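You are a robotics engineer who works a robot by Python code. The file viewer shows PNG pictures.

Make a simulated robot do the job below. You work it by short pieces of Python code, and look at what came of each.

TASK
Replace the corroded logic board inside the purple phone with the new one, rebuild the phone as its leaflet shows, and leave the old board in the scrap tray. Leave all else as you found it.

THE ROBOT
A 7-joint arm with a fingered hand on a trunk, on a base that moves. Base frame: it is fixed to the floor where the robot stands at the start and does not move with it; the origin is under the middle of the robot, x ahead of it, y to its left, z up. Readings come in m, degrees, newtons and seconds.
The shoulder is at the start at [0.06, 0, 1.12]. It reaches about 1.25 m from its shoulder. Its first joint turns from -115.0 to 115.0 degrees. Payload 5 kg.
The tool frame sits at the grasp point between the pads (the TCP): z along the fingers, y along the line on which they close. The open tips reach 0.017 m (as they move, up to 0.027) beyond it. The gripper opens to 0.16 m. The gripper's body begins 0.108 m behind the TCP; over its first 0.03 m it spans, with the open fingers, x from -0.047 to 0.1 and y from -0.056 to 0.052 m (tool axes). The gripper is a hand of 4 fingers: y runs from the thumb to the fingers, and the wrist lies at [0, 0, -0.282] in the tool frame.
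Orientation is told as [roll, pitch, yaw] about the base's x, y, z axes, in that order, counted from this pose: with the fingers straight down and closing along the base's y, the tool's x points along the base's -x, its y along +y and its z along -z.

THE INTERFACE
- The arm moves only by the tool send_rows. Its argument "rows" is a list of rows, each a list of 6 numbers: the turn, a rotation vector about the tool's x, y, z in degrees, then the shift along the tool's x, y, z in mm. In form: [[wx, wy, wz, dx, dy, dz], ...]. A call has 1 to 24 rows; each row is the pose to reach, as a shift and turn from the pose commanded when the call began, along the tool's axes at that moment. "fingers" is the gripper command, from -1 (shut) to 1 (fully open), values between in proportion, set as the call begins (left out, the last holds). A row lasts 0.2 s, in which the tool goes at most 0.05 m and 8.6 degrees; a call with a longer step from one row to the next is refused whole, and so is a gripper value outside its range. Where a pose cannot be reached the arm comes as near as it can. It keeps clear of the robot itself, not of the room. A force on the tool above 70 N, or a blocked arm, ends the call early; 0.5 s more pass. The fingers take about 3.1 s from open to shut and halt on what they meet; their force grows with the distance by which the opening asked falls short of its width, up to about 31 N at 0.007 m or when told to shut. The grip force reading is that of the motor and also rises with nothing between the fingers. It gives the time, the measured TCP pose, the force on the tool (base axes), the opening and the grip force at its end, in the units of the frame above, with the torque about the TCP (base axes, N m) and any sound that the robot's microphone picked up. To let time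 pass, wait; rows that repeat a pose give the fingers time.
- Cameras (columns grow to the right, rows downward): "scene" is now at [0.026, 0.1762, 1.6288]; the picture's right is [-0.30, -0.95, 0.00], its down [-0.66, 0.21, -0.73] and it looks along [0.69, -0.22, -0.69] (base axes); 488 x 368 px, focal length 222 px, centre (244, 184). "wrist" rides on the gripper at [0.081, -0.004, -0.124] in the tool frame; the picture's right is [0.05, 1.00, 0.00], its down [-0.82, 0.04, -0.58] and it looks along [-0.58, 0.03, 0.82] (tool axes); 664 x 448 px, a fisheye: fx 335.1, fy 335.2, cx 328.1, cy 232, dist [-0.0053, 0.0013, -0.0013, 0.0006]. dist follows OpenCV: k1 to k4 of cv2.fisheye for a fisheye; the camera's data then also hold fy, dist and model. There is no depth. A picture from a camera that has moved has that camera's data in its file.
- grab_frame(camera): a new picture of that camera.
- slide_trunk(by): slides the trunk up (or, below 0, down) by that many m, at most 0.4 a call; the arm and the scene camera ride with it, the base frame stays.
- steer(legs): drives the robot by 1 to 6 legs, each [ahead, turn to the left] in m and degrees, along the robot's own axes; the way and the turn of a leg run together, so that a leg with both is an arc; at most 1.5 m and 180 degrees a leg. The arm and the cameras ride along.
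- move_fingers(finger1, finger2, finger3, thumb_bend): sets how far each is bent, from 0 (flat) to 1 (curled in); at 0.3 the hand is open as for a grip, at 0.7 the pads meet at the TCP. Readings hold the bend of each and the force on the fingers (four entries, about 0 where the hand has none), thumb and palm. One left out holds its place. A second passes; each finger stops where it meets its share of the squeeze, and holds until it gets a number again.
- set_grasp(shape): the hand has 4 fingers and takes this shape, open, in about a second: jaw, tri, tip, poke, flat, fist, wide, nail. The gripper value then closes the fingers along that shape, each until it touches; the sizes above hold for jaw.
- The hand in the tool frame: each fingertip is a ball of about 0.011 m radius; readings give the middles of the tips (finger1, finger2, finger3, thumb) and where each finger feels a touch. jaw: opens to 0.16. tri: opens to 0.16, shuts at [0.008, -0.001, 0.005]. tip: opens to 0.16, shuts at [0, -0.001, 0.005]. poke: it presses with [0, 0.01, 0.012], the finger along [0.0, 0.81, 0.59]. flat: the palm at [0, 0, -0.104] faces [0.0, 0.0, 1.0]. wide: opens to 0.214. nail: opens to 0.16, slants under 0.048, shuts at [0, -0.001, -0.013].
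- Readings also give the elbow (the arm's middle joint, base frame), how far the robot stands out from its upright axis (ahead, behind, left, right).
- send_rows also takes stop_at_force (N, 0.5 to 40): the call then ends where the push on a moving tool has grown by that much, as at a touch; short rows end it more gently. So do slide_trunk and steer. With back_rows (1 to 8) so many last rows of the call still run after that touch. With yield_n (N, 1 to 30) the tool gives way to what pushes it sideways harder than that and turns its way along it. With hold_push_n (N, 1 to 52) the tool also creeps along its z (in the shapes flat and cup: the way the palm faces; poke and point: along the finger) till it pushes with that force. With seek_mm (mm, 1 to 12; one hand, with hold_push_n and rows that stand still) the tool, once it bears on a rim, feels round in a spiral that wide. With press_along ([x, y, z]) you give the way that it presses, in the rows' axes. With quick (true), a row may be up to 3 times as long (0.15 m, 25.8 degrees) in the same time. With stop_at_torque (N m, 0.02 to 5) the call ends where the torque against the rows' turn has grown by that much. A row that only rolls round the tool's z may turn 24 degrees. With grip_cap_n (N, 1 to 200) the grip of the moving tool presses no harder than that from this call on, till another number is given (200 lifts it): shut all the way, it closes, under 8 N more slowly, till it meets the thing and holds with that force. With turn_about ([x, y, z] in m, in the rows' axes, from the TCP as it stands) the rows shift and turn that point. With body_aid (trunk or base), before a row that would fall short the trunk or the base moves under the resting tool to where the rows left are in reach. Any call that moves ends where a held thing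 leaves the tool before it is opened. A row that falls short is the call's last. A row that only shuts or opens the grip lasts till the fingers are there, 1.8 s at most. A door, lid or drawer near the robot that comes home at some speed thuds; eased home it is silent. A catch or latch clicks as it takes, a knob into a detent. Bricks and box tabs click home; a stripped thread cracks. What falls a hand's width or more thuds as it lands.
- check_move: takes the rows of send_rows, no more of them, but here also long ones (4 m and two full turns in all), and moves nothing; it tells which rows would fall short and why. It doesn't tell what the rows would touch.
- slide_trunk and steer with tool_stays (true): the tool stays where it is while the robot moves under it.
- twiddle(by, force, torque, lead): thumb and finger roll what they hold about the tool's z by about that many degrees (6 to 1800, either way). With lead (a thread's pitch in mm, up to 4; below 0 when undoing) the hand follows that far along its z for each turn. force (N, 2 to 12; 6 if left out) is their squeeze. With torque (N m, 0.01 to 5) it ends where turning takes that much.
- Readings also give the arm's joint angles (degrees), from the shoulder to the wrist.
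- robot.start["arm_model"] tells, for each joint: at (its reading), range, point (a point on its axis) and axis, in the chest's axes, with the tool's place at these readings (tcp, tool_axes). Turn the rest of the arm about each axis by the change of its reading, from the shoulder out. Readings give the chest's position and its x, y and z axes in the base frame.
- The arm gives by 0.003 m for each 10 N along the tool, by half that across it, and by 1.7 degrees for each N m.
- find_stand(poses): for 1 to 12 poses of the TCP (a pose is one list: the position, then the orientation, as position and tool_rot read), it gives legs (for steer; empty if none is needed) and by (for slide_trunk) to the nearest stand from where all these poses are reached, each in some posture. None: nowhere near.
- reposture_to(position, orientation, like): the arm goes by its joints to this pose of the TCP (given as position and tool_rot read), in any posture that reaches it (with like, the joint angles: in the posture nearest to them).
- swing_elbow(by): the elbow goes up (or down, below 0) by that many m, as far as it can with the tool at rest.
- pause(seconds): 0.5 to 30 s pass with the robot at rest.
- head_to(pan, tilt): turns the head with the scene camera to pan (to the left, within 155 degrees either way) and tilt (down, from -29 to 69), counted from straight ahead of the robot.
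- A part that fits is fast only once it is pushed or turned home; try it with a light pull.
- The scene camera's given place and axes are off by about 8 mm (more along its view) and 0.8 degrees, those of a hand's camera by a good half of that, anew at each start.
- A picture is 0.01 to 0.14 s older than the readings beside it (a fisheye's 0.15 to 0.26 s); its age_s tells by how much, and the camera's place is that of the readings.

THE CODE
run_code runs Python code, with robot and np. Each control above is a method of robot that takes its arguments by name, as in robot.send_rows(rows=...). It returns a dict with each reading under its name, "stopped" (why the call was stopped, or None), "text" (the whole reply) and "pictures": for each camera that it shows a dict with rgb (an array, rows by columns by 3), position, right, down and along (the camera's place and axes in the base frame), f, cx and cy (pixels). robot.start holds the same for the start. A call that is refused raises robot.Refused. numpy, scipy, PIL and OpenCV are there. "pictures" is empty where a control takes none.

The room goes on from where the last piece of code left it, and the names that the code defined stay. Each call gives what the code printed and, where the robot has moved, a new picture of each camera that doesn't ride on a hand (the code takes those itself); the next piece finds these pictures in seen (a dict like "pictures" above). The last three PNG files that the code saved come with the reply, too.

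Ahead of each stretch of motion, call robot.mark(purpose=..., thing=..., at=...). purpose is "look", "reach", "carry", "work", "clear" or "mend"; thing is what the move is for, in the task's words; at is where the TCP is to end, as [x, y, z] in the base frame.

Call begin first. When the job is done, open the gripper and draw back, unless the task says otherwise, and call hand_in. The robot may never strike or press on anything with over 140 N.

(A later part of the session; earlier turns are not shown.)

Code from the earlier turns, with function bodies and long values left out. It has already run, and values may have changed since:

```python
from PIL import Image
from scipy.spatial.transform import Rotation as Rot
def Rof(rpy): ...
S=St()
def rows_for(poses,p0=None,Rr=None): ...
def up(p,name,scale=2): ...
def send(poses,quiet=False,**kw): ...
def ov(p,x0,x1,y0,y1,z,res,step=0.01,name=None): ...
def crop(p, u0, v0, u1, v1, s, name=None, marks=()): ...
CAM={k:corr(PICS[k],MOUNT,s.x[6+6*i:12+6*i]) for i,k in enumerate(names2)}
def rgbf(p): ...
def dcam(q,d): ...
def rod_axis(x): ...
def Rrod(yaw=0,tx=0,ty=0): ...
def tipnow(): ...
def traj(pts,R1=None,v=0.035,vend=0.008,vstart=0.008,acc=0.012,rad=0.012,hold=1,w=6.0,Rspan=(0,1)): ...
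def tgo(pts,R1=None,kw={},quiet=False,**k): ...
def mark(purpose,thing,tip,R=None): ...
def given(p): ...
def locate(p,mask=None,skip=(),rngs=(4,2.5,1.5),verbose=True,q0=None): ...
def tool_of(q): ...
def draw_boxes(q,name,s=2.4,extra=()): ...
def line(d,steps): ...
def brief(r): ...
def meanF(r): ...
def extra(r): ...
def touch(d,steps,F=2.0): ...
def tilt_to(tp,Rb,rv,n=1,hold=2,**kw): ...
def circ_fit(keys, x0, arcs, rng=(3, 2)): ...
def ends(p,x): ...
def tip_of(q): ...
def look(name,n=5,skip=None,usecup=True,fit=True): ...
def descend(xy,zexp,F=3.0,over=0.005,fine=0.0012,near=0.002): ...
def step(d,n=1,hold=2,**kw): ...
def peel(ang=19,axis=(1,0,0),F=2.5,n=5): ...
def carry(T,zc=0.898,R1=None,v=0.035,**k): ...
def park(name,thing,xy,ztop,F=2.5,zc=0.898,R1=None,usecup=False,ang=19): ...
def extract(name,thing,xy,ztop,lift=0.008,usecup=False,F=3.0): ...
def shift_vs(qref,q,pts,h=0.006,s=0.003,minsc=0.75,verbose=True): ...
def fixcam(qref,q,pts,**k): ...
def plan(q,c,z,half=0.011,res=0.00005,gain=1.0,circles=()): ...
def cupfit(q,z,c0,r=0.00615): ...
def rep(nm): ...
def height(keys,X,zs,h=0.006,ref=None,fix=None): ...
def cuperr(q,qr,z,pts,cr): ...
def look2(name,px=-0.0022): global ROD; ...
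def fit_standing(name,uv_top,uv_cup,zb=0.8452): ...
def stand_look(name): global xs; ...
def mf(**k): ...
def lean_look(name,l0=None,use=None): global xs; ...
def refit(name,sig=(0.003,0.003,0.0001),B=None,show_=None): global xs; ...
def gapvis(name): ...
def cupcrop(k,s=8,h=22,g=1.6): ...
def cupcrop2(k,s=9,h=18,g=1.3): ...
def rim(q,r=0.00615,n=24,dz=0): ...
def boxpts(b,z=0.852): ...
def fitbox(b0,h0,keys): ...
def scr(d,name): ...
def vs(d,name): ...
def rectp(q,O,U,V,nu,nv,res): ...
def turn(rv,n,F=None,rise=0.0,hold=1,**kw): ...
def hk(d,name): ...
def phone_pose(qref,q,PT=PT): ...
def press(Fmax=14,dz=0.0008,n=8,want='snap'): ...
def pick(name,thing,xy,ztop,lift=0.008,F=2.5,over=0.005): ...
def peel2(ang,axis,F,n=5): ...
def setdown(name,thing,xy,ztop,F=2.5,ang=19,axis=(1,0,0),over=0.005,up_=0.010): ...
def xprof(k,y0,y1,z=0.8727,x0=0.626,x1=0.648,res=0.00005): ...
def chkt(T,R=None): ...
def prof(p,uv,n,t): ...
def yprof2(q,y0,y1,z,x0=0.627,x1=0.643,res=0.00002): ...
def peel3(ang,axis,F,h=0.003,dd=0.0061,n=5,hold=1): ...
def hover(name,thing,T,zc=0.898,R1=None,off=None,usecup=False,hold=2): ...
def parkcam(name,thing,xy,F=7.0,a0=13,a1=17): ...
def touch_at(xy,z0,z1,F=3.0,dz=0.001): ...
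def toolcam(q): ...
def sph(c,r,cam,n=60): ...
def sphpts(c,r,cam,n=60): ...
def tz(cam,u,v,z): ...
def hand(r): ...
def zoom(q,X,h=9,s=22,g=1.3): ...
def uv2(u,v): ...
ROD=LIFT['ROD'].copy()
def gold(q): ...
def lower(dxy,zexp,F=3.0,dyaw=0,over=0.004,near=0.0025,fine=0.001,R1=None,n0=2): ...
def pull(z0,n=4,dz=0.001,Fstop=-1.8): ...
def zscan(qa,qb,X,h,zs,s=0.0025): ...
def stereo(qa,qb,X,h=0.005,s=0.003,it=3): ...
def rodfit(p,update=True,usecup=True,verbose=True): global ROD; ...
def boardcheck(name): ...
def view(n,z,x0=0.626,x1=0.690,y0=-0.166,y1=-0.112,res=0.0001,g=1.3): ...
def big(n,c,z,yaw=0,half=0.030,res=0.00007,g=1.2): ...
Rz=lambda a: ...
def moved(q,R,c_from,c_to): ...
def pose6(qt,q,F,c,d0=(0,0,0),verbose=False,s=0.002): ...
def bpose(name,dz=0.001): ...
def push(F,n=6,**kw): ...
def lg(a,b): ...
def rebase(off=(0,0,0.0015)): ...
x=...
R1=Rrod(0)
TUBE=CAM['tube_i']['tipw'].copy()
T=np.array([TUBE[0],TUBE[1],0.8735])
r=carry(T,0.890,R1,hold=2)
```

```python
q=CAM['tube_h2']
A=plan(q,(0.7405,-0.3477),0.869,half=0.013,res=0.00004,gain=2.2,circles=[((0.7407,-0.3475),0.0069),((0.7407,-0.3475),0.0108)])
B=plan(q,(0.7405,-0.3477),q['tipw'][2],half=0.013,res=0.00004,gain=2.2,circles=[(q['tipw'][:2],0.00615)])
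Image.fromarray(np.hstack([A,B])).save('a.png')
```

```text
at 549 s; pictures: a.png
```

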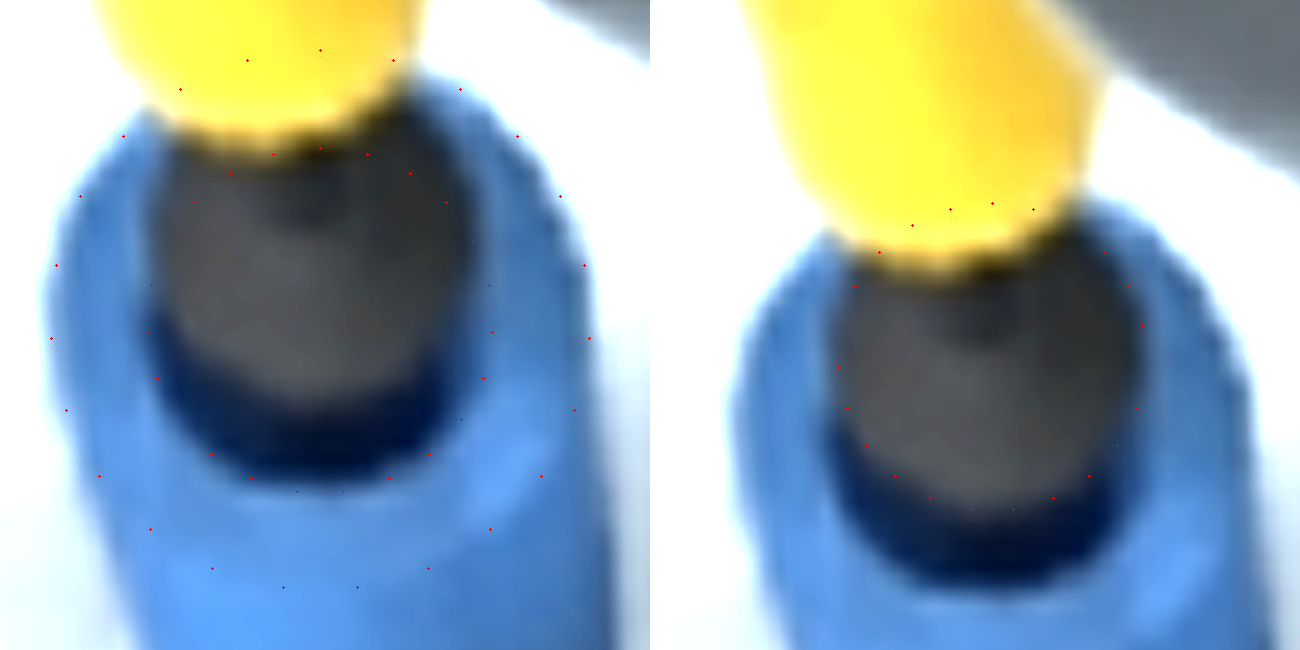

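```python
rebase()
t0=tipnow(); d=np.array([0.0014,0.0012,0]); zt=0.8515-S.off[2]
pts=[t0+d*0.6-[0,0,0.002],t0+d-[0,0,0.004],t0+d-[0,0,0.006],t0+d-[0,0,0.008],t0+d-[0,0,0.010]]
z=pts[-1][2]
while z>zt+0.001: z=max(z-0.004,zt); pts.append(np.r_[pts[-1][:2],z])
r=send([(t-S.R@S.tip,S.R) for t in pts],quiet=True,stop_at_force=3.0); print(r['force'],r['position'],extra(r))
q=look('tube_i2',fit=False)
crop(q,270,190,410,320,6,'a.png')
```

```text
[0.3, -1.0, 0.4] [0.7414, -0.3486, 0.906] ["stopped in row 5: the force on the tool changed by as much as was asked; the commanded pose now lies on the row's line, as far along as the tool got"]
loc n 210 med 0.163 d [0.94 0.57 0.24] [-0.1  -0.28  0.1 ]
tube_i2 tip [ 741.29 -345.88  869.59] lean [ 0.48 -0.01] off [0.37 0.18 1.8 ] ['touch: [-, [-0.0016, 0.0072, 0.0054], -, [0.0002, -0.0067, 0.0038]]']
at 551 s; pictures: scene, a.png
```

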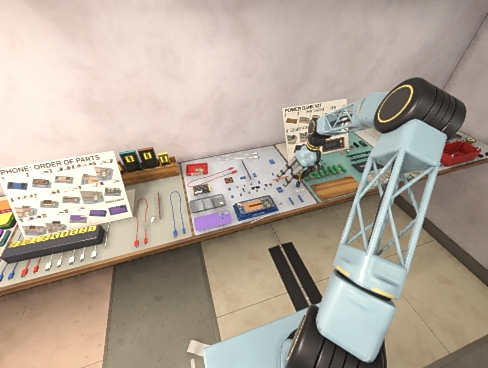

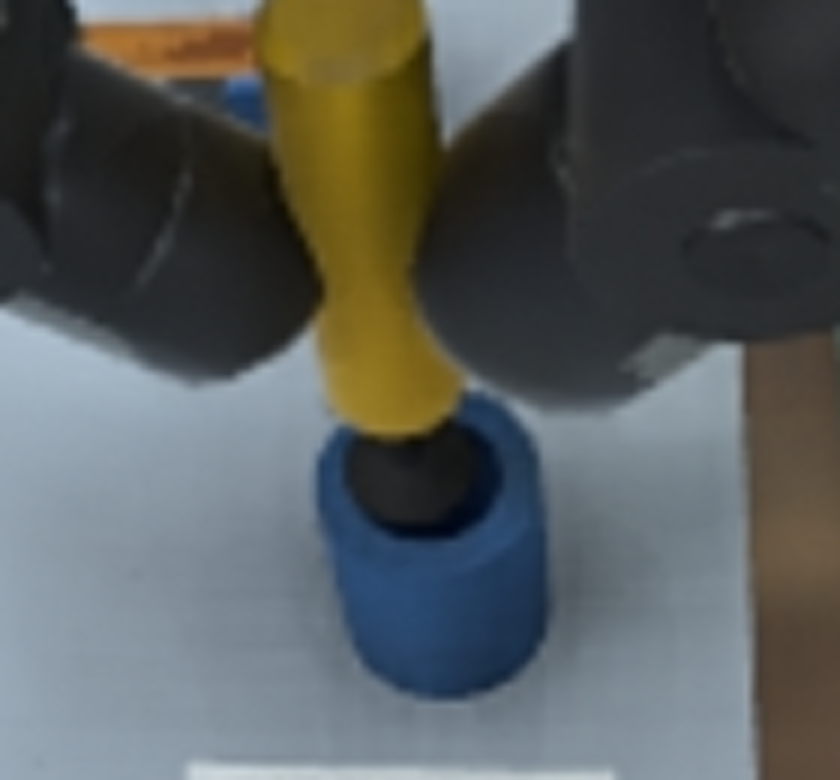

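```python
t0=tipnow(); d=np.array([-0.0006,-0.0015,0]); zt=0.8515-S.off[2]
pts=[t0+d*0.7+[0,0,0.001],t0+d+[0,0,0.0005],t0+d-[0,0,0.001],t0+d-[0,0,0.003]]
z=pts[-1][2]
while z>zt+0.001: z=max(z-0.004,zt); pts.append(np.r_[pts[-1][:2],z])
r=send([(t-S.R@S.tip,S.R) for t in pts],quiet=True,stop_at_force=3.5); print(r['force'],r['position'],extra(r))
q=look('tube_i3',fit=False)
crop(q,270,190,410,320,6,'a.png')
```

```text
[-0.1, 0.4, -1.2] [0.7427, -0.3499, 0.9056] ["stopped in row 5: the force on the tool changed by as much as was asked; the commanded pose now lies on the row's line, as far along as the tool got"]
loc n 213 med 0.127 d [0.22 0.46 0.89] [-0.19 -0.24  0.13]
tube_i3 tip [ 740.91 -347.55  869.03] lean [0.42 0.01] off [-1.32 -0.19  1.64] ['touch: [-, [-0.0007, 0.0071, 0.0047], -, [-0.0002, -0.0062, 0.0045]]']
at 552 s; pictures: scene, a.png
```

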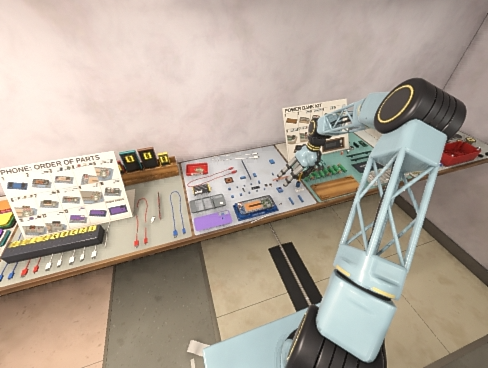

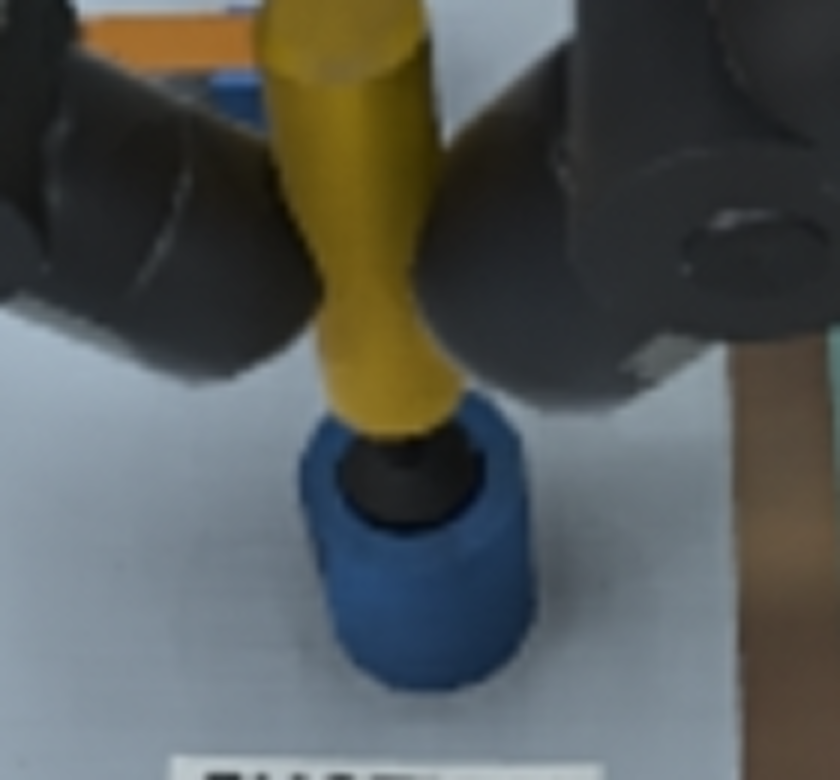

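```python
t0=tipnow(); d=np.array([-0.0009,0.0,0]); zt=0.8515-S.off[2]
pts=[t0+d*0.7+[0,0,0.0005],t0+d+[0,0,0.000],t0+d-[0,0,0.001],t0+d-[0,0,0.003]]
z=pts[-1][2]
while z>zt+0.001: z=max(z-0.004,zt); pts.append(np.r_[pts[-1][:2],z])
r=send([(t-S.R@S.tip,S.R) for t in pts],quiet=True,stop_at_force=3.5); print(r['force'],r['position'],extra(r))
q=look('tube_i4',fit=False)
crop(q,270,190,410,320,6,'a.png')
```

```text
[-0.1, 0.7, -0.6] [0.7403, -0.3509, 0.8875] []
loc n 231 med 0.12 d [0.02 1.03 1.87] [-0.24 -0.17  0.16]
tube_i4 tip [ 739.77 -347.02  852.37] lean [ 0.34 -0.02] off [-1.55  0.34  2.5 ] ['touch: [-, [-0.0011, 0.0074, 0.0048], -, [0.0009, -0.0059, 0.0039]]']
at 554 s; pictures: scene, a.png
```

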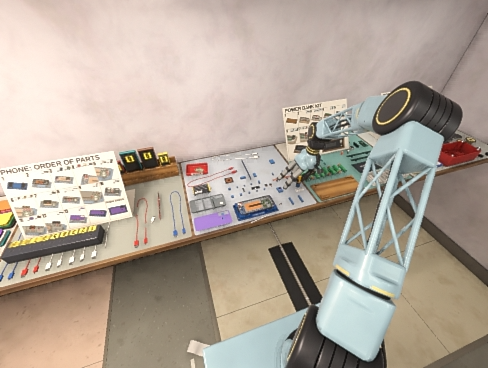

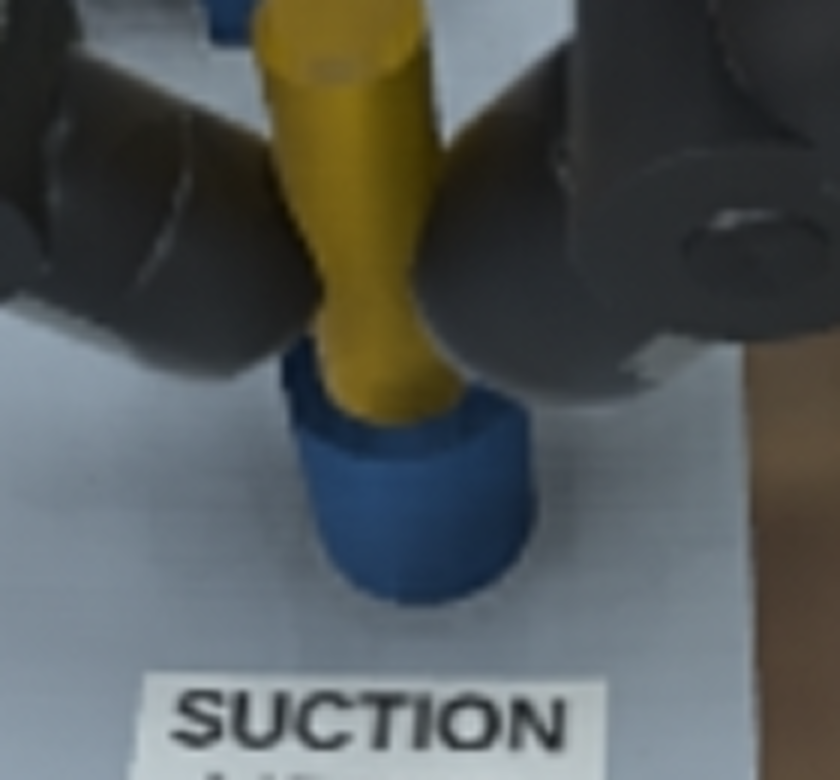

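```python
for i in [275,276,278,282,284,285,289,293,300,302,304,305,306]:
    d=S.log[i][2]; print(i,S.log[i][1].get('fingers'),d['width'],d['bend'],np.round(np.array(d['fingertips'])*1000,1).tolist(),d['finger forces'],[l for l in d['text'].split('\n') if l.startswith('touch')])
for a_,b_ in [('f14','nb_h'),('f14','nb_o'),('f14','ob_2'),('f14','nb_r'),('nb_h','ob_2')]:
    X,res,sc=stereo(CAM[a_],CAM[b_],(0.6545,-0.2135,0.847),0.0035); X2,res2,sc2=stereo(CAM[a_],CAM[b_],(0.6525,-0.2055,0.8455),0.003)
    print(a_,b_,np.round(X*1000,2),round(res*1000,2),round(float(sc),2),'tail',np.round(X2*1000,2),round(float(sc2),2))
ims=[np.clip(ov(CAM[n],0.642,0.666,-0.223,-0.199,0.847,0.00005,0.005)*1.1,0,255).astype(np.uint8) for n in ['f14','nb_h','nb_r']]
im2=[np.clip(ov(CAM[n],0.658,0.682,-0.171,-0.147,0.872,0.00005,0.005)*1.1,0,255).astype(np.uint8) for n in ['f2','e1','nb_r']]
Image.fromarray(np.vstack([np.hstack(ims),np.hstack(im2)])).save('a.png')
```

```text
275 -0.76 0.0234 [0.01, 0.7, 0.01, 0.54] [[29.9, 125.3, -14.8], [0.3, 21.6, -12.4], [-29.8, 125.1, -14.3], [-0.7, -25.6, -13.8]] [0.0, 0.1, 0.1, 0.0, 0.1, 0.1] []
276 -0.88 0.0096 [0.02, 0.72, 0.03, 0.58] [[30.0, 123.4, -13.2], [-0.7, 15.6, -11.5], [-30.0, 122.1, -12.6], [0.5, -17.6, -13.6]] [0.0, 0.0, 0.0, 0.0, 0.1, 0.0] []
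278 -1 0.0002 [0.12, 0.76, 0.18, 0.88] [[29.9, 112.5, -4.0], [0.5, 7.1, -13.0], [-30.4, 102.2, 2.0], [-0.1, -10.9, -15.7]] [3.4, 0.1, 0.1, 0.0, 0.0, 0.0] ['touch: [[0.0296, 0.1125, 0.0045], -, -, -]']
282 -0.895 0.0076 [0.01, 0.73, 0.01, 0.59] [[30.2, 125.1, -14.4], [0.4, 14.1, -12.6], [-30.1, 125.4, -14.7], [-0.1, -16.2, -14.6]] [0.0, 0.0, 0.1, 0.0, 0.0, 0.1] []
284 -1 0.0023 [0.13, 0.74, 0.21, 0.87] [[29.5, 111.7, -5.5], [0.5, 10.7, -10.9], [-29.3, 102.4, 1.0], [0.3, -13.7, -16.0]] [3.1, 4.2, 0.0, 0.0, 6.3, 0.0] ['touch: [[0.0303, 0.1118, 0.0043], [0.0, 0.0042, -0.0016], -, [-0.0001, -0.0066, -0.0025]]']
285 None 0.0014 [0.26, 0.74, 0.27, 0.86] [[30.1, 95.6, 4.6], [0.5, 10.7, -10.9], [-29.8, 94.7, 3.8], [0.4, -13.5, -13.5]] [0.0, 4.1, 0.0, 0.1, 5.2, 0.0] ['touch: [-, [0.0006, 0.0037, -0.0016], -, [-0.0003, -0.0051, -0.0022]]']
289 -0.945 0.0049 [0.02, 0.73, 0.01, 0.6] [[29.9, 122.6, -14.3], [0.0, 13.4, -11.8], [-29.9, 124.8, -14.9], [0.4, -16.2, -13.9]] [0.1, 0.1, 0.0, 0.0, 0.0, 0.0] []
293 -1 0.0008 [0.23, 0.74, 0.22, 0.86] [[30.3, 99.6, 2.4], [0.3, 11.2, -12.2], [-29.5, 100.6, 1.2], [0.6, -11.3, -14.5]] [0.1, 6.4, 0.0, 0.1, 11.1, 0.0] ['touch: [-, [-0.002, 0.0048, -0.0019], -, [-0.0029, -0.0081, -0.0036]]']
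300 -1 0.0002 [0.22, 0.74, 0.22, 0.86] [[30.0, 101.4, 2.1], [-0.1, 10.3, -11.4], [-30.1, 100.7, 2.2], [0.0, -12.3, -13.3]] [0.1, 5.8, 0.1, 0.0, 6.8, 0.1] ['touch: [-, [-0.0016, 0.0035, -0.002], -, [-0.0024, -0.0079, -0.002]]']
302 None 0.0002 [0.24, 0.74, 0.24, 0.86] [[29.6, 97.5, 3.6], [-0.1, 10.3, -11.4], [-30.0, 97.9, 4.5], [0.0, -12.3, -13.3]] [0.0, 5.1, 0.1, 0.0, 5.2, 0.0] ['touch: [-, [-0.0032, 0.0027, -0.0021], -, [-0.0031, -0.0041, -0.0017]]']
304 None 0.0002 [0.24, 0.74, 0.24, 0.86] [[29.6, 97.5, 3.6], [-0.1, 10.3, -11.4], [-30.0, 97.9, 4.5], [0.0, -12.3, -13.3]] [0.1, 5.4, 0.1, 0.0, 5.3, 0.0] ['touch: [-, [-0.0028, 0.0031, -0.0025], -, [-0.0028, -0.0045, -0.0019]]']
305 -0.86 0.0115 [0.02, 0.72, 0.04, 0.58] [[30.2, 122.9, -13.6], [0.8, 17.4, -11.5], [-29.9, 120.2, -10.7], [-0.3, -19.1, -13.8]] [0.0, 0.1, 0.0, 0.1, 0.0, 0.0] []
306 None 0.0115 [0.02, 0.72, 0.01, 0.58] [[29.8, 121.2, -13.4], [0.8, 17.4, -11.5], [-29.9, 125.3, -14.5], [-0.3, -19.1, -13.8]] [0.0, 0.0, 0.0, 0.1, 0.2, 0.0] []
f14 nb_h [ 654.77 -213.37  847.16] 0.1 0.75 tail [ 652.42 -205.24  845.62] 0.86
f14 nb_o [ 654.69 -213.4   847.22] 0.09 0.77 tail [ 652.58 -205.28  845.94] 0.88
f14 ob_2 [ 655.06 -214.19  846.21] 0.12 0.92 tail [ 652.95 -205.96  845.  ] 0.94
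f14 nb_r [ 654.83 -213.52  847.15] 0.13 0.86 tail [ 652.34 -205.16  845.93] 0.61
nb_h ob_2 [ 653.91 -213.82  847.67] 0.06 0.87 tail [ 652.05 -205.89  846.36] 0.94
at 554 s; pictures: a.png
```

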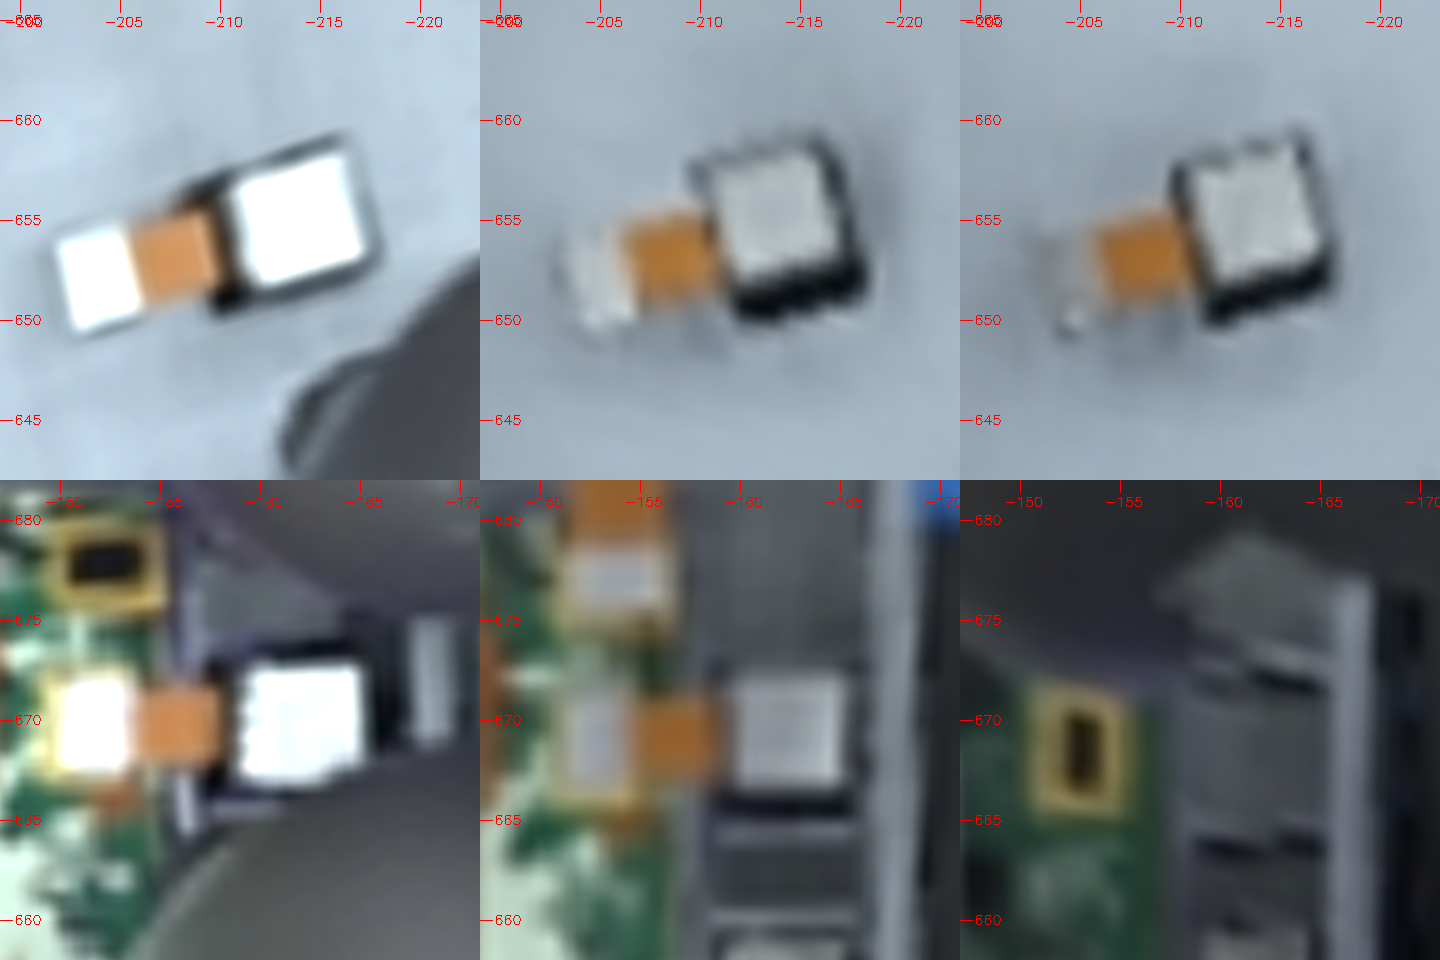

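```python
print(CAM['f13']['tip'],CAM['f13']['tipw'],CAM['f10']['tipw'],CAM['f10']['tip'],CAM['n11']['tip'],CAM['n11']['tipw'])
LIFT2=dict(tip=S.tip.copy(),ax=S.ax.copy(),ROD=ROD.copy())
mark('clear','suction lifter',tipnow()+[0,0,0.046])
p0=S.p.copy()
ps_=[(p0,S.R)]*3+[(p0+[0,0,z],S.R) for z in (0.004,0.012,0.024,0.036,0.046,0.050)]
r=send(ps_,quiet=True,fingers=-0.68); print(r['width'],r['force'],extra(r))
r=robot.set_grasp(shape='nail'); print(r['width'],r['position'])
S.tip=CAM['f13']['tip'].copy(); S.ax=np.array([0,0,1.])
R1=Rz(-74.2)@Rof([8.5,0,0]); T=np.array([0.6543,-0.2105,0.853]); S.off=np.array([-0.0035,-0.0012,0.002])
mark('reach','front camera',[T[0],T[1],0.8443],R1)
t0=tipnow(); Tc=T-S.off
ps_=traj([[Tc[0],Tc[1],t0[2]-0.01],Tc],R1,v=0.018,rad=0.04,hold=2,Rspan=(0.0,0.7),w=8)
print(len(ps_)); r=send(ps_,quiet=True,fingers=-0.93); hand(r)
q=look('g_h',fit=False)
Image.fromarray(np.hstack([crop(CAM[n],260,190,400,310,5) for n in ['g_h','f14']])).save('a.png')
```

```text
[0.0016 0.0011 0.    ] [ 0.6552 -0.2106  0.8442] [ 0.6698 -0.1591  0.8689] [0.0016 0.0011 0.    ] [0.0016 0.0005 0.    ] [ 0.746  -0.2474  0.8533]
0.0266 [-0.1, -0.9, -0.7] []
0.1595 [0.741, -0.3517, 0.938]
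17
pos [0.6557, -0.2121, 0.8514] F [-0.1, 0.7, 0.0] w 0.0061 grip 0.1 ff [0.0, 0.0, 0.0, 0.1, 0.0, 0.0] tips [0.0001, 0.0129, -0.0123] [-0.0002, -0.0158, -0.0142] [] None
loc n 123 med 0.136 d [-2.73 -2.03  0.85] [-0.21  0.14  0.05]
g_h tip [ 653.24 -211.61  852.66] lean [7.93 2.37] off [-4.56 -2.31  1.66] []
at 562 s; pictures: scene, a.png
```

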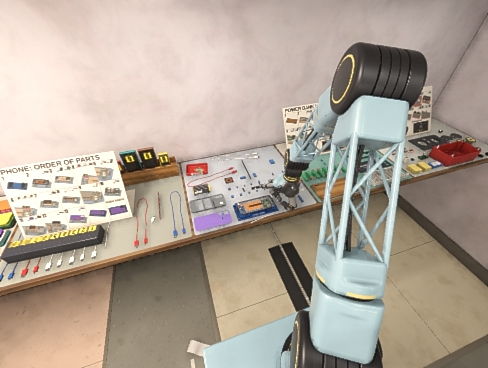

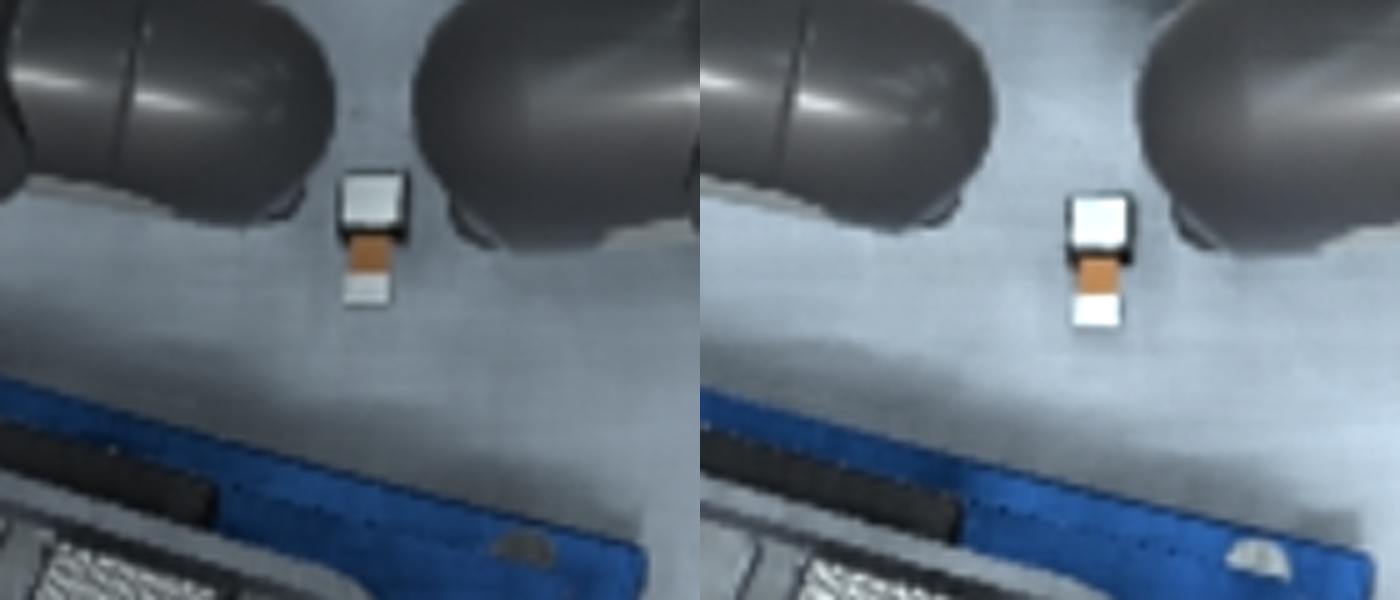

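```python
def goto(T,F=2.0,n=4,hold=2,R1=None,**kw):
    """bring the tip to T (map) with the sideways part first; stop at a touch"""
    t0=tipnow(); T=np.array(T)-S.off; R0_=S.R.copy(); R1=S.R if R1 is None else R1; rv=Rot.from_matrix(R1@R0_.T).as_rotvec(); ps_=[]
    for i in range(1,n+1):
        f_=1-(1-i/n)**1.4; g=min(1,i/n*1.6); R=Rot.from_rotvec(rv*g).as_matrix()@R0_
        ps_.append((np.r_[t0[:2]+(T-t0)[:2]*g,t0[2]+(T[2]-t0[2])*f_]-R@S.tip,R))
    if F: kw['stop_at_force']=F
    r=send(ps_+[ps_[-1]]*hold,quiet=True,**kw)
    if r['stopped']: S.R=R1; S.p[:2]=ps_[-1][0][:2]
    hand(r); return r
r=goto((0.6543,-0.2105,0.8437),F=1.5)
q=look('g_c',fit=False)
Image.fromarray(np.hstack([crop(CAM[n],280,200,380,280,7) for n in ['g_c','f13']])).save('a.png')
```

```text
pos [0.6579, -0.211, 0.8427] F [0.1, 0.2, 0.5] w 0.006 grip 0.2 ff [0.1, 0.0, 0.0, 0.0, 0.0, 0.0] tips [0.0001, 0.0129, -0.0123] [-0.0002, -0.0158, -0.0142] [] None
loc n 122 med 0.126 d [-2.38 -3.01  0.59] [-0.05  0.03  0.23]
g_c tip [ 654.66 -211.57  844.77] lean [7.92 2.48] off [-4.2  -3.37  2.73] []
at 564 s; pictures: scene, a.png
```

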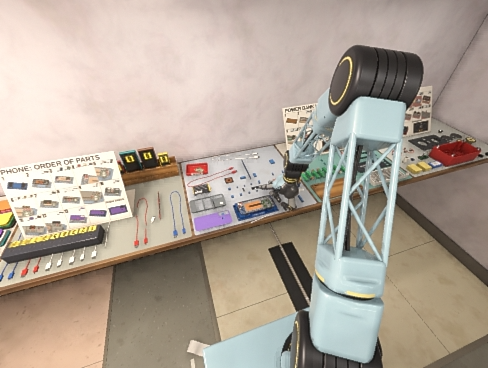

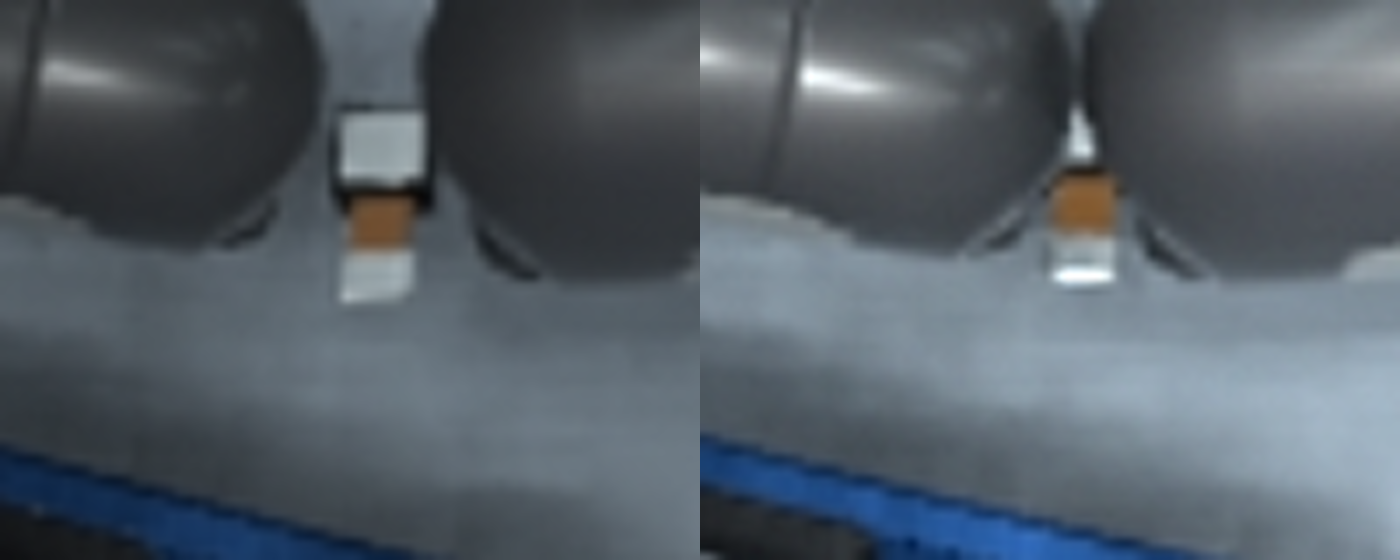

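```python
mark('work','front camera',[0.6543,-0.2107,0.852])
r=goto((0.6544,-0.2107,0.8434),F=0,n=1,hold=1)
r=send([(S.p,S.R)]*6,quiet=True,fingers=-1,grip_cap_n=6); hand(r)
q=look('g_s',fit=False)
ps_=line([0,0,0.010],[1,1,1.5,2,2.5]); r=send(ps_+[ps_[-1]],quiet=True); hand(r)
q=look('g_o',fit=False)
Image.fromarray(np.hstack([crop(CAM[n],300,200,370,280,7) for n in ['g_s','g_o','f11']])).save('a.png')
```

```text
pos [0.6566, -0.2101, 0.8429] F [0.2, -0.2, -0.1] w 0.006 grip 0.0 ff [0.0, 0.0, 0.1, 0.1, 0.1, 0.0] tips [0.0001, 0.0129, -0.0123] [-0.0002, -0.0158, -0.0142] [] None
pos [0.6567, -0.21, 0.8427] F [0.5, 0.5, 0.0] w 0.0 grip 6.0 ff [0.0, 0.1, 0.0, 0.1, 0.0, 0.0] tips [0.0002, 0.0085, -0.0117] [0.0007, -0.0105, -0.0152] [] None
loc n 123 med 0.137 d [-3.02 -1.32  1.06] [-0.14  0.08  0.1 ]
g_s tip [ 654.31 -210.11  843.5 ] lean [7.95 2.36] off [-4.29 -2.79  2.83] []
pos [0.6573, -0.2116, 0.8513] F [0.0, -0.8, -0.1] w 0.0 grip 6.1 ff [0.0, 0.0, 0.0, 0.0, 0.0, 0.0] tips [0.0002, 0.0085, -0.0117] [0.0007, -0.0105, -0.0152] [] None
loc n 136 med 0.145 d [-1.96 -2.53  0.39] [-0.23  0.03  0.12]
g_o tip [ 654.25 -210.46  852.47] lean [7.98 2.34] off [-4.36 -3.14  1.8 ] []
at 568 s; pictures: scene, a.png
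```

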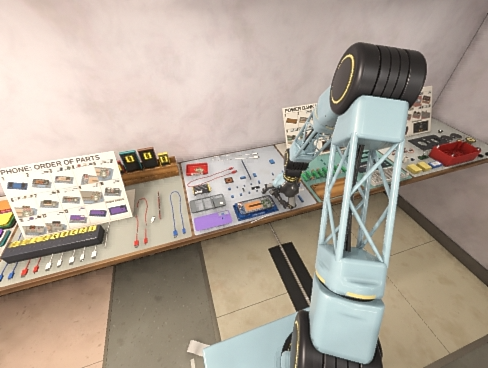

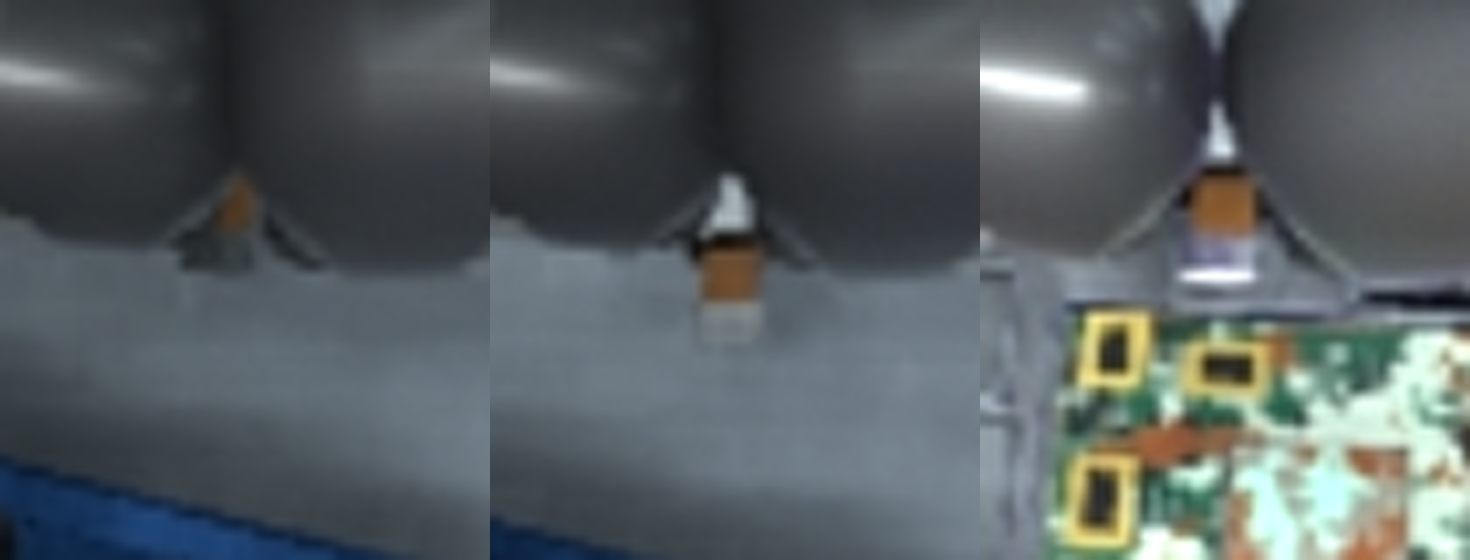

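```python
print([l for l in S.last['text'].split('\n') if l.startswith('joint')])
Ra=Rz(-74.2)@Rof([0,0,0]); t0=tipnow(); up_=t0+[0,0,0.036]
ps_=traj([up_],Ra,hold=0,v=0.016,vstart=0.008,vend=0.012)
pa=ps_[-1][0]
ps2=[(pa,Rz(-74.2+a)@Rof([0,0,0])) for a in np.cumsum([12,22,23.5,23.5,23.5,23.5,23,19,10])]
print(robot.check_move(rows=rows_for(ps_+ps2))['text'])
R1=Rz(105.8)@Rof([0,0,0]); print(robot.check_move(rows=rows_for(ps_+ps2+[(np.array([0.654,-0.21,0.84])-R1@S.tip,R1),(np.array([0.67,-0.159,0.89]),Rz(90)@Rof([0,0,0])),(np.array([0.67,-0.159,0.868]),Rz(90)@Rof([5,0,0]))]))['text'])
```

```text
['joint angles: [31.5, 36.2, 11.8, 113.2, -3.7, 24.6, -34.8]', "joints allow a turn about the tool's z of: [260.0, -190.0]"]
every row is in reach
fingertips at the last pose, as now bent (base frame): [[0.573, -0.265, 0.884], [0.649, -0.212, 0.9], [0.548, -0.21, 0.887], [0.667, -0.207, 0.903]]
every row is in reach
fingertips at the last pose, as now bent (base frame): [[0.573, -0.19, 0.874], [0.661, -0.16, 0.882], [0.565, -0.13, 0.878], [0.681, -0.16, 0.883]]
at 568 s; pictures: scene
```

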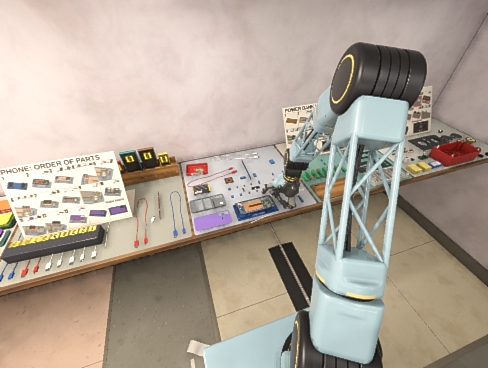

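```python
mark('mend','front camera',[0.654,-0.2106,0.850],R1)
up_=tipnow()+[0,0,0.043]
ps_=traj([up_],Ra,hold=0,v=0.016,vstart=0.008,vend=0.012); pa=ps_[-1][0]
ps2=[(pa,Rz(-74.2+a)@Rof([0,0,0])) for a in np.cumsum([12,22,23.5,23.5,23.5,23.5,23,19,10])]
r=send(ps_+ps2[:8],quiet=True,fingers=-0.93); print(extra(r))
S.off=np.array([0.0,0.0,0.002]); T=np.array([0.654,-0.2106,0.851])
r=tgo([T-S.off],R1,quiet=True,hold=2,v=0.016,Rspan=(0,0.6)); hand(r)
q=look('g_h2',fit=False); up(q,'a.png')
crop(q,280,200,380,280,7,'b.png')
```

```text
[]
pos [0.6525, -0.2096, 0.8502] F [-0.4, 1.4, 0.6] w 0.0049 grip 0.0 ff [0.1, 0.1, 0.0, 0.0, 0.0, 0.0] tips [-0.0006, 0.0128, -0.0113] [-0.0003, -0.0146, -0.0136] [] None
loc n 170 med 0.133 d [-1.84  2.26  0.27] [ 0.29 -0.14  0.2 ]
g_h2 tip [ 651.   -209.15  851.05] lean [0.08 0.14] off [-3.    1.45  2.05] []
at 572 s; pictures: scene, a.png, b.png
```

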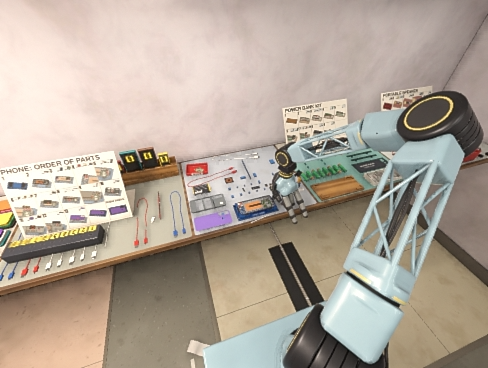

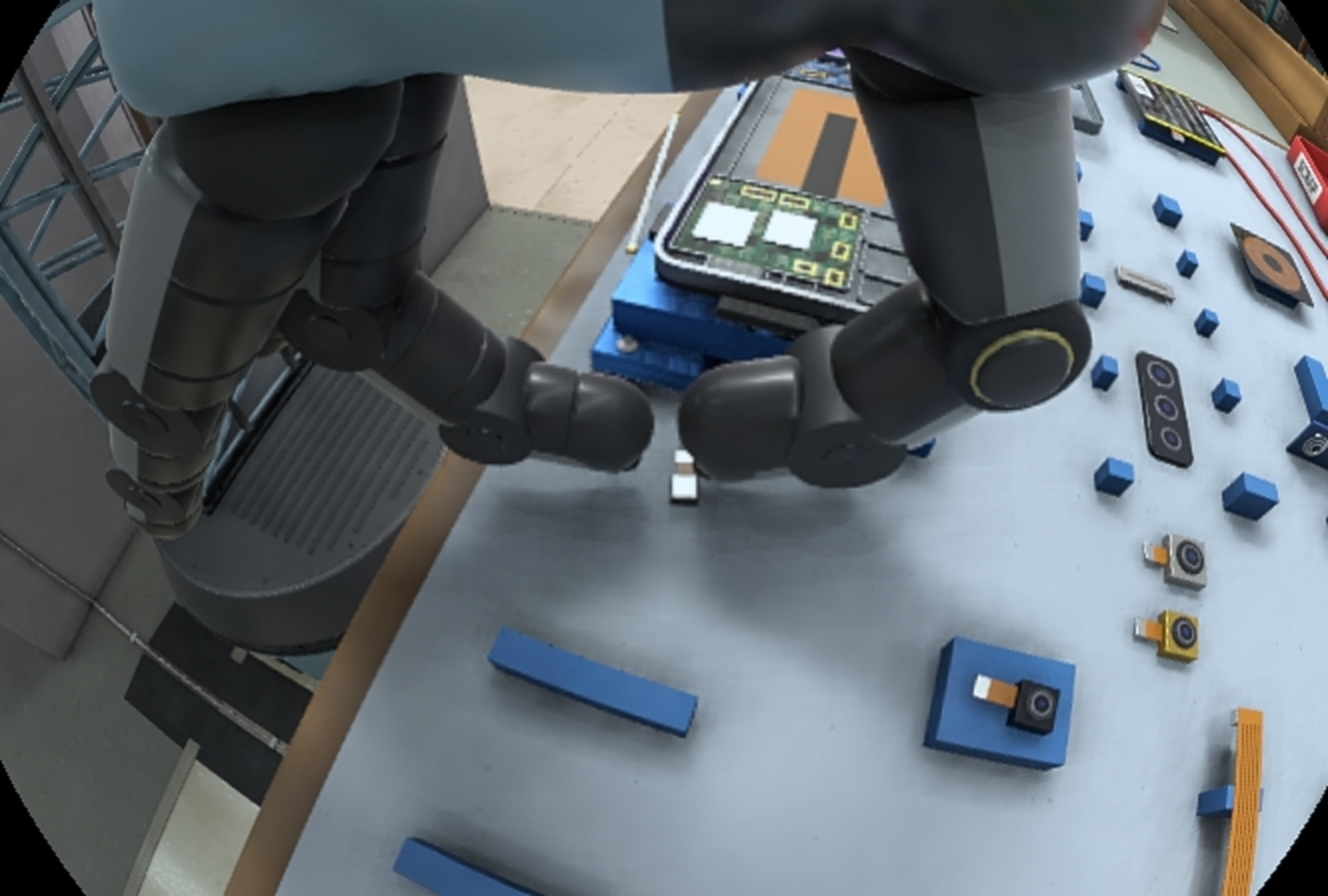

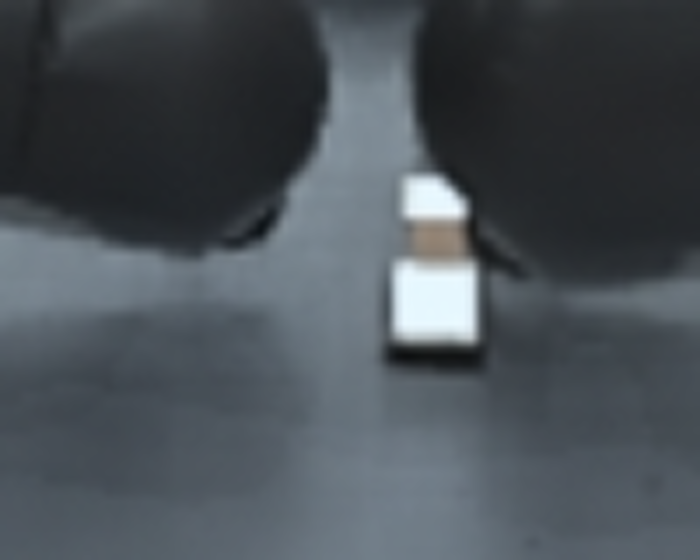

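```python
q=CAM['g_h2']
X,res,sc=stereo(CAM['g_h'],q,(0.6548,-0.2135,0.8472),0.0035); print(X,res,sc)
ims=[np.clip(ov(CAM[n],0.642,0.666,-0.223,-0.199,0.8472,0.00005,0.005)*1.0,0,255).astype(np.uint8) for n in ['g_h','g_h2']]
Image.fromarray(np.hstack(ims)).save('a.png')
r=goto((0.6540,-0.2108,0.8395),F=1.5,n=6,hold=0)
q=look('g_c2',fit=False); crop(q,280,200,380,280,7,'b.png')
```

```text
[ 0.6566 -0.2131  0.8467] 0.0006149554947192279 0.820977
pos [0.657, -0.2115, 0.8377] F [0.3, 0.5, 0.8] w 0.0054 grip 0.1 ff [0.0, 0.4, 0.0, 0.1, 0.3, 0.0] tips [0.0006, 0.0133, -0.0123] [-0.0003, -0.0146, -0.0136] ['touch: [-, [0.0001, 0.0125, -0.0007], -, [-0.0005, -0.0151, -0.0006]]'] stopped in row 6: the force on the tool changed by as much as was asked; the commanded pose now lies on the row's line, as far along as the tool got
loc n 160 med 0.115 d [-1.37  2.44 -0.24] [ 0.28 -0.06  0.26]
g_c2 tip [ 655.1  -210.59  840.14] lean [0.07 0.13] off [-1.9   1.66  2.44] ['touch: [-, [0.0001, 0.0125, -0.0007], -, [-0.0005, -0.0151, -0.0006]]']
at 574 s; pictures: scene, a.png, b.png
```

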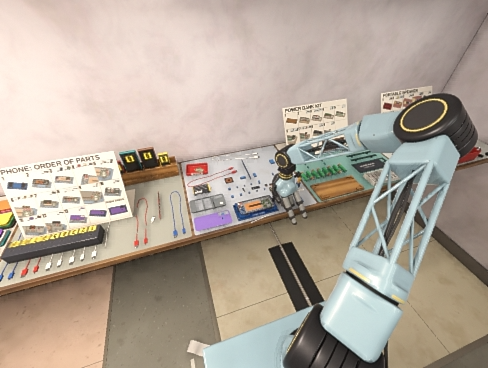

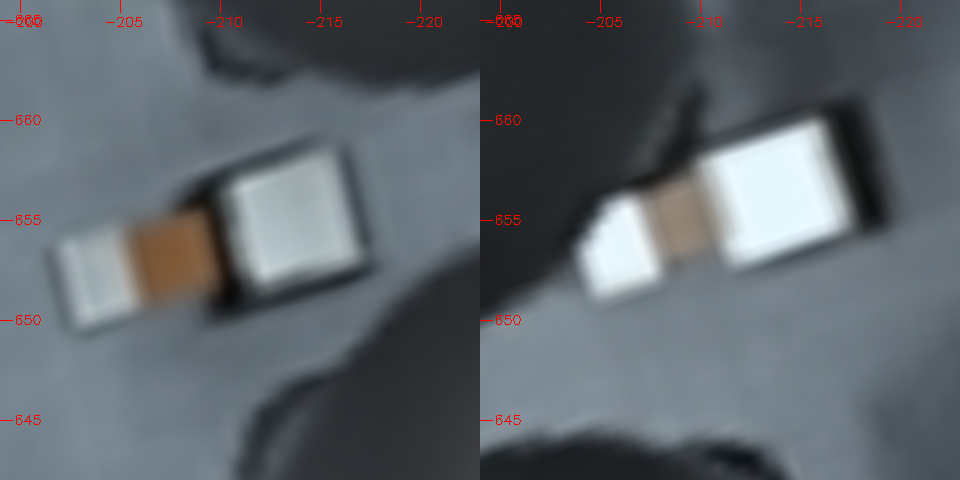

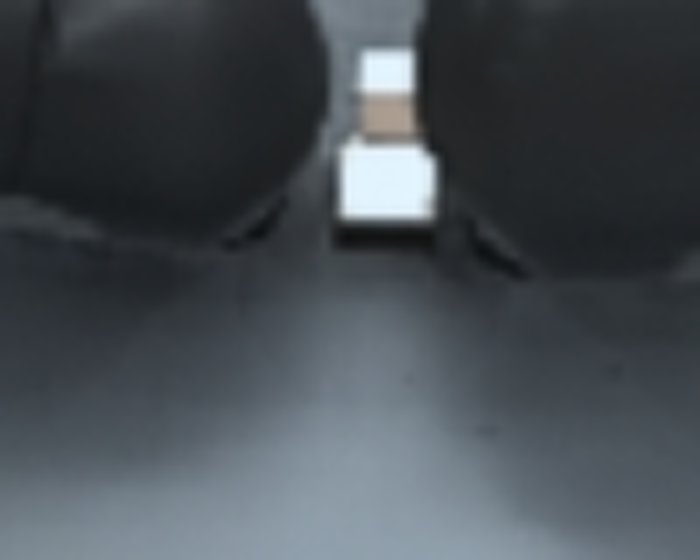

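```python
mark('work','front camera',[0.655,-0.2106,0.852])
ps_=line([0,0,0.0012],[1]); r=send(ps_+[ps_[-1]]*5,quiet=True,fingers=-1,grip_cap_n=6); hand(r)
q=look('g_s2',fit=False)
ok=r['finger forces'][1]>1.5
if ok:
    ps_=line([0,0,0.010],[1,1,1.5,2,2.5]); r=send(ps_+[ps_[-1]],quiet=True); hand(r)
    q=look('g_o2',fit=False)
Image.fromarray(np.hstack([crop(CAM[n],300,200,370,280,7) for n in ['g_c2','g_s2']+(['g_o2'] if ok else [])])).save('a.png')
```

```text
pos [0.6561, -0.2107, 0.8404] F [1.1, -0.1, 0.9] w 0.0001 grip 5.9 ff [0.0, 5.0, 0.0, 0.0, 5.4, 0.1] tips [0.0005, 0.0098, -0.0107] [-0.0002, -0.0127, -0.0134] ['touch: [-, [0.0042, 0.0026, -0.0023], -, [0.0032, -0.0038, -0.0016]]'] None
loc n 174 med 0.14 d [0.3  3.24 1.22] [ 0.17 -0.12  0.2 ]
g_s2 tip [ 654.61 -209.39  842.08] lean [0.16 0.1 ] off [-2.39  2.86  3.18] ['touch: [-, [0.0042, 0.0026, -0.0023], -, [0.0032, -0.0038, -0.0016]]']
pos [0.656, -0.2117, 0.8506] F [-0.7, -0.1, -0.2] w 0.0001 grip 5.7 ff [0.1, 5.3, 0.0, 0.0, 5.1, 0.1] tips [0.0005, 0.0098, -0.0107] [-0.0002, -0.0127, -0.0134] ['touch: [-, [0.0028, 0.0035, -0.0019], -, [0.0026, -0.0041, -0.0026]]'] None
loc n 175 med 0.171 d [-0.44  3.56 -1.38] [ 0.3  -0.2   0.24]
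g_o2 tip [ 654.26 -209.84  850.11] lean [0.13 0.09] off [-2.74  2.41  1.21] ['touch: [-, [0.0028, 0.0035, -0.0019], -, [0.0026, -0.0041, -0.0026]]']
at 577 s; pictures: scene, a.png
```

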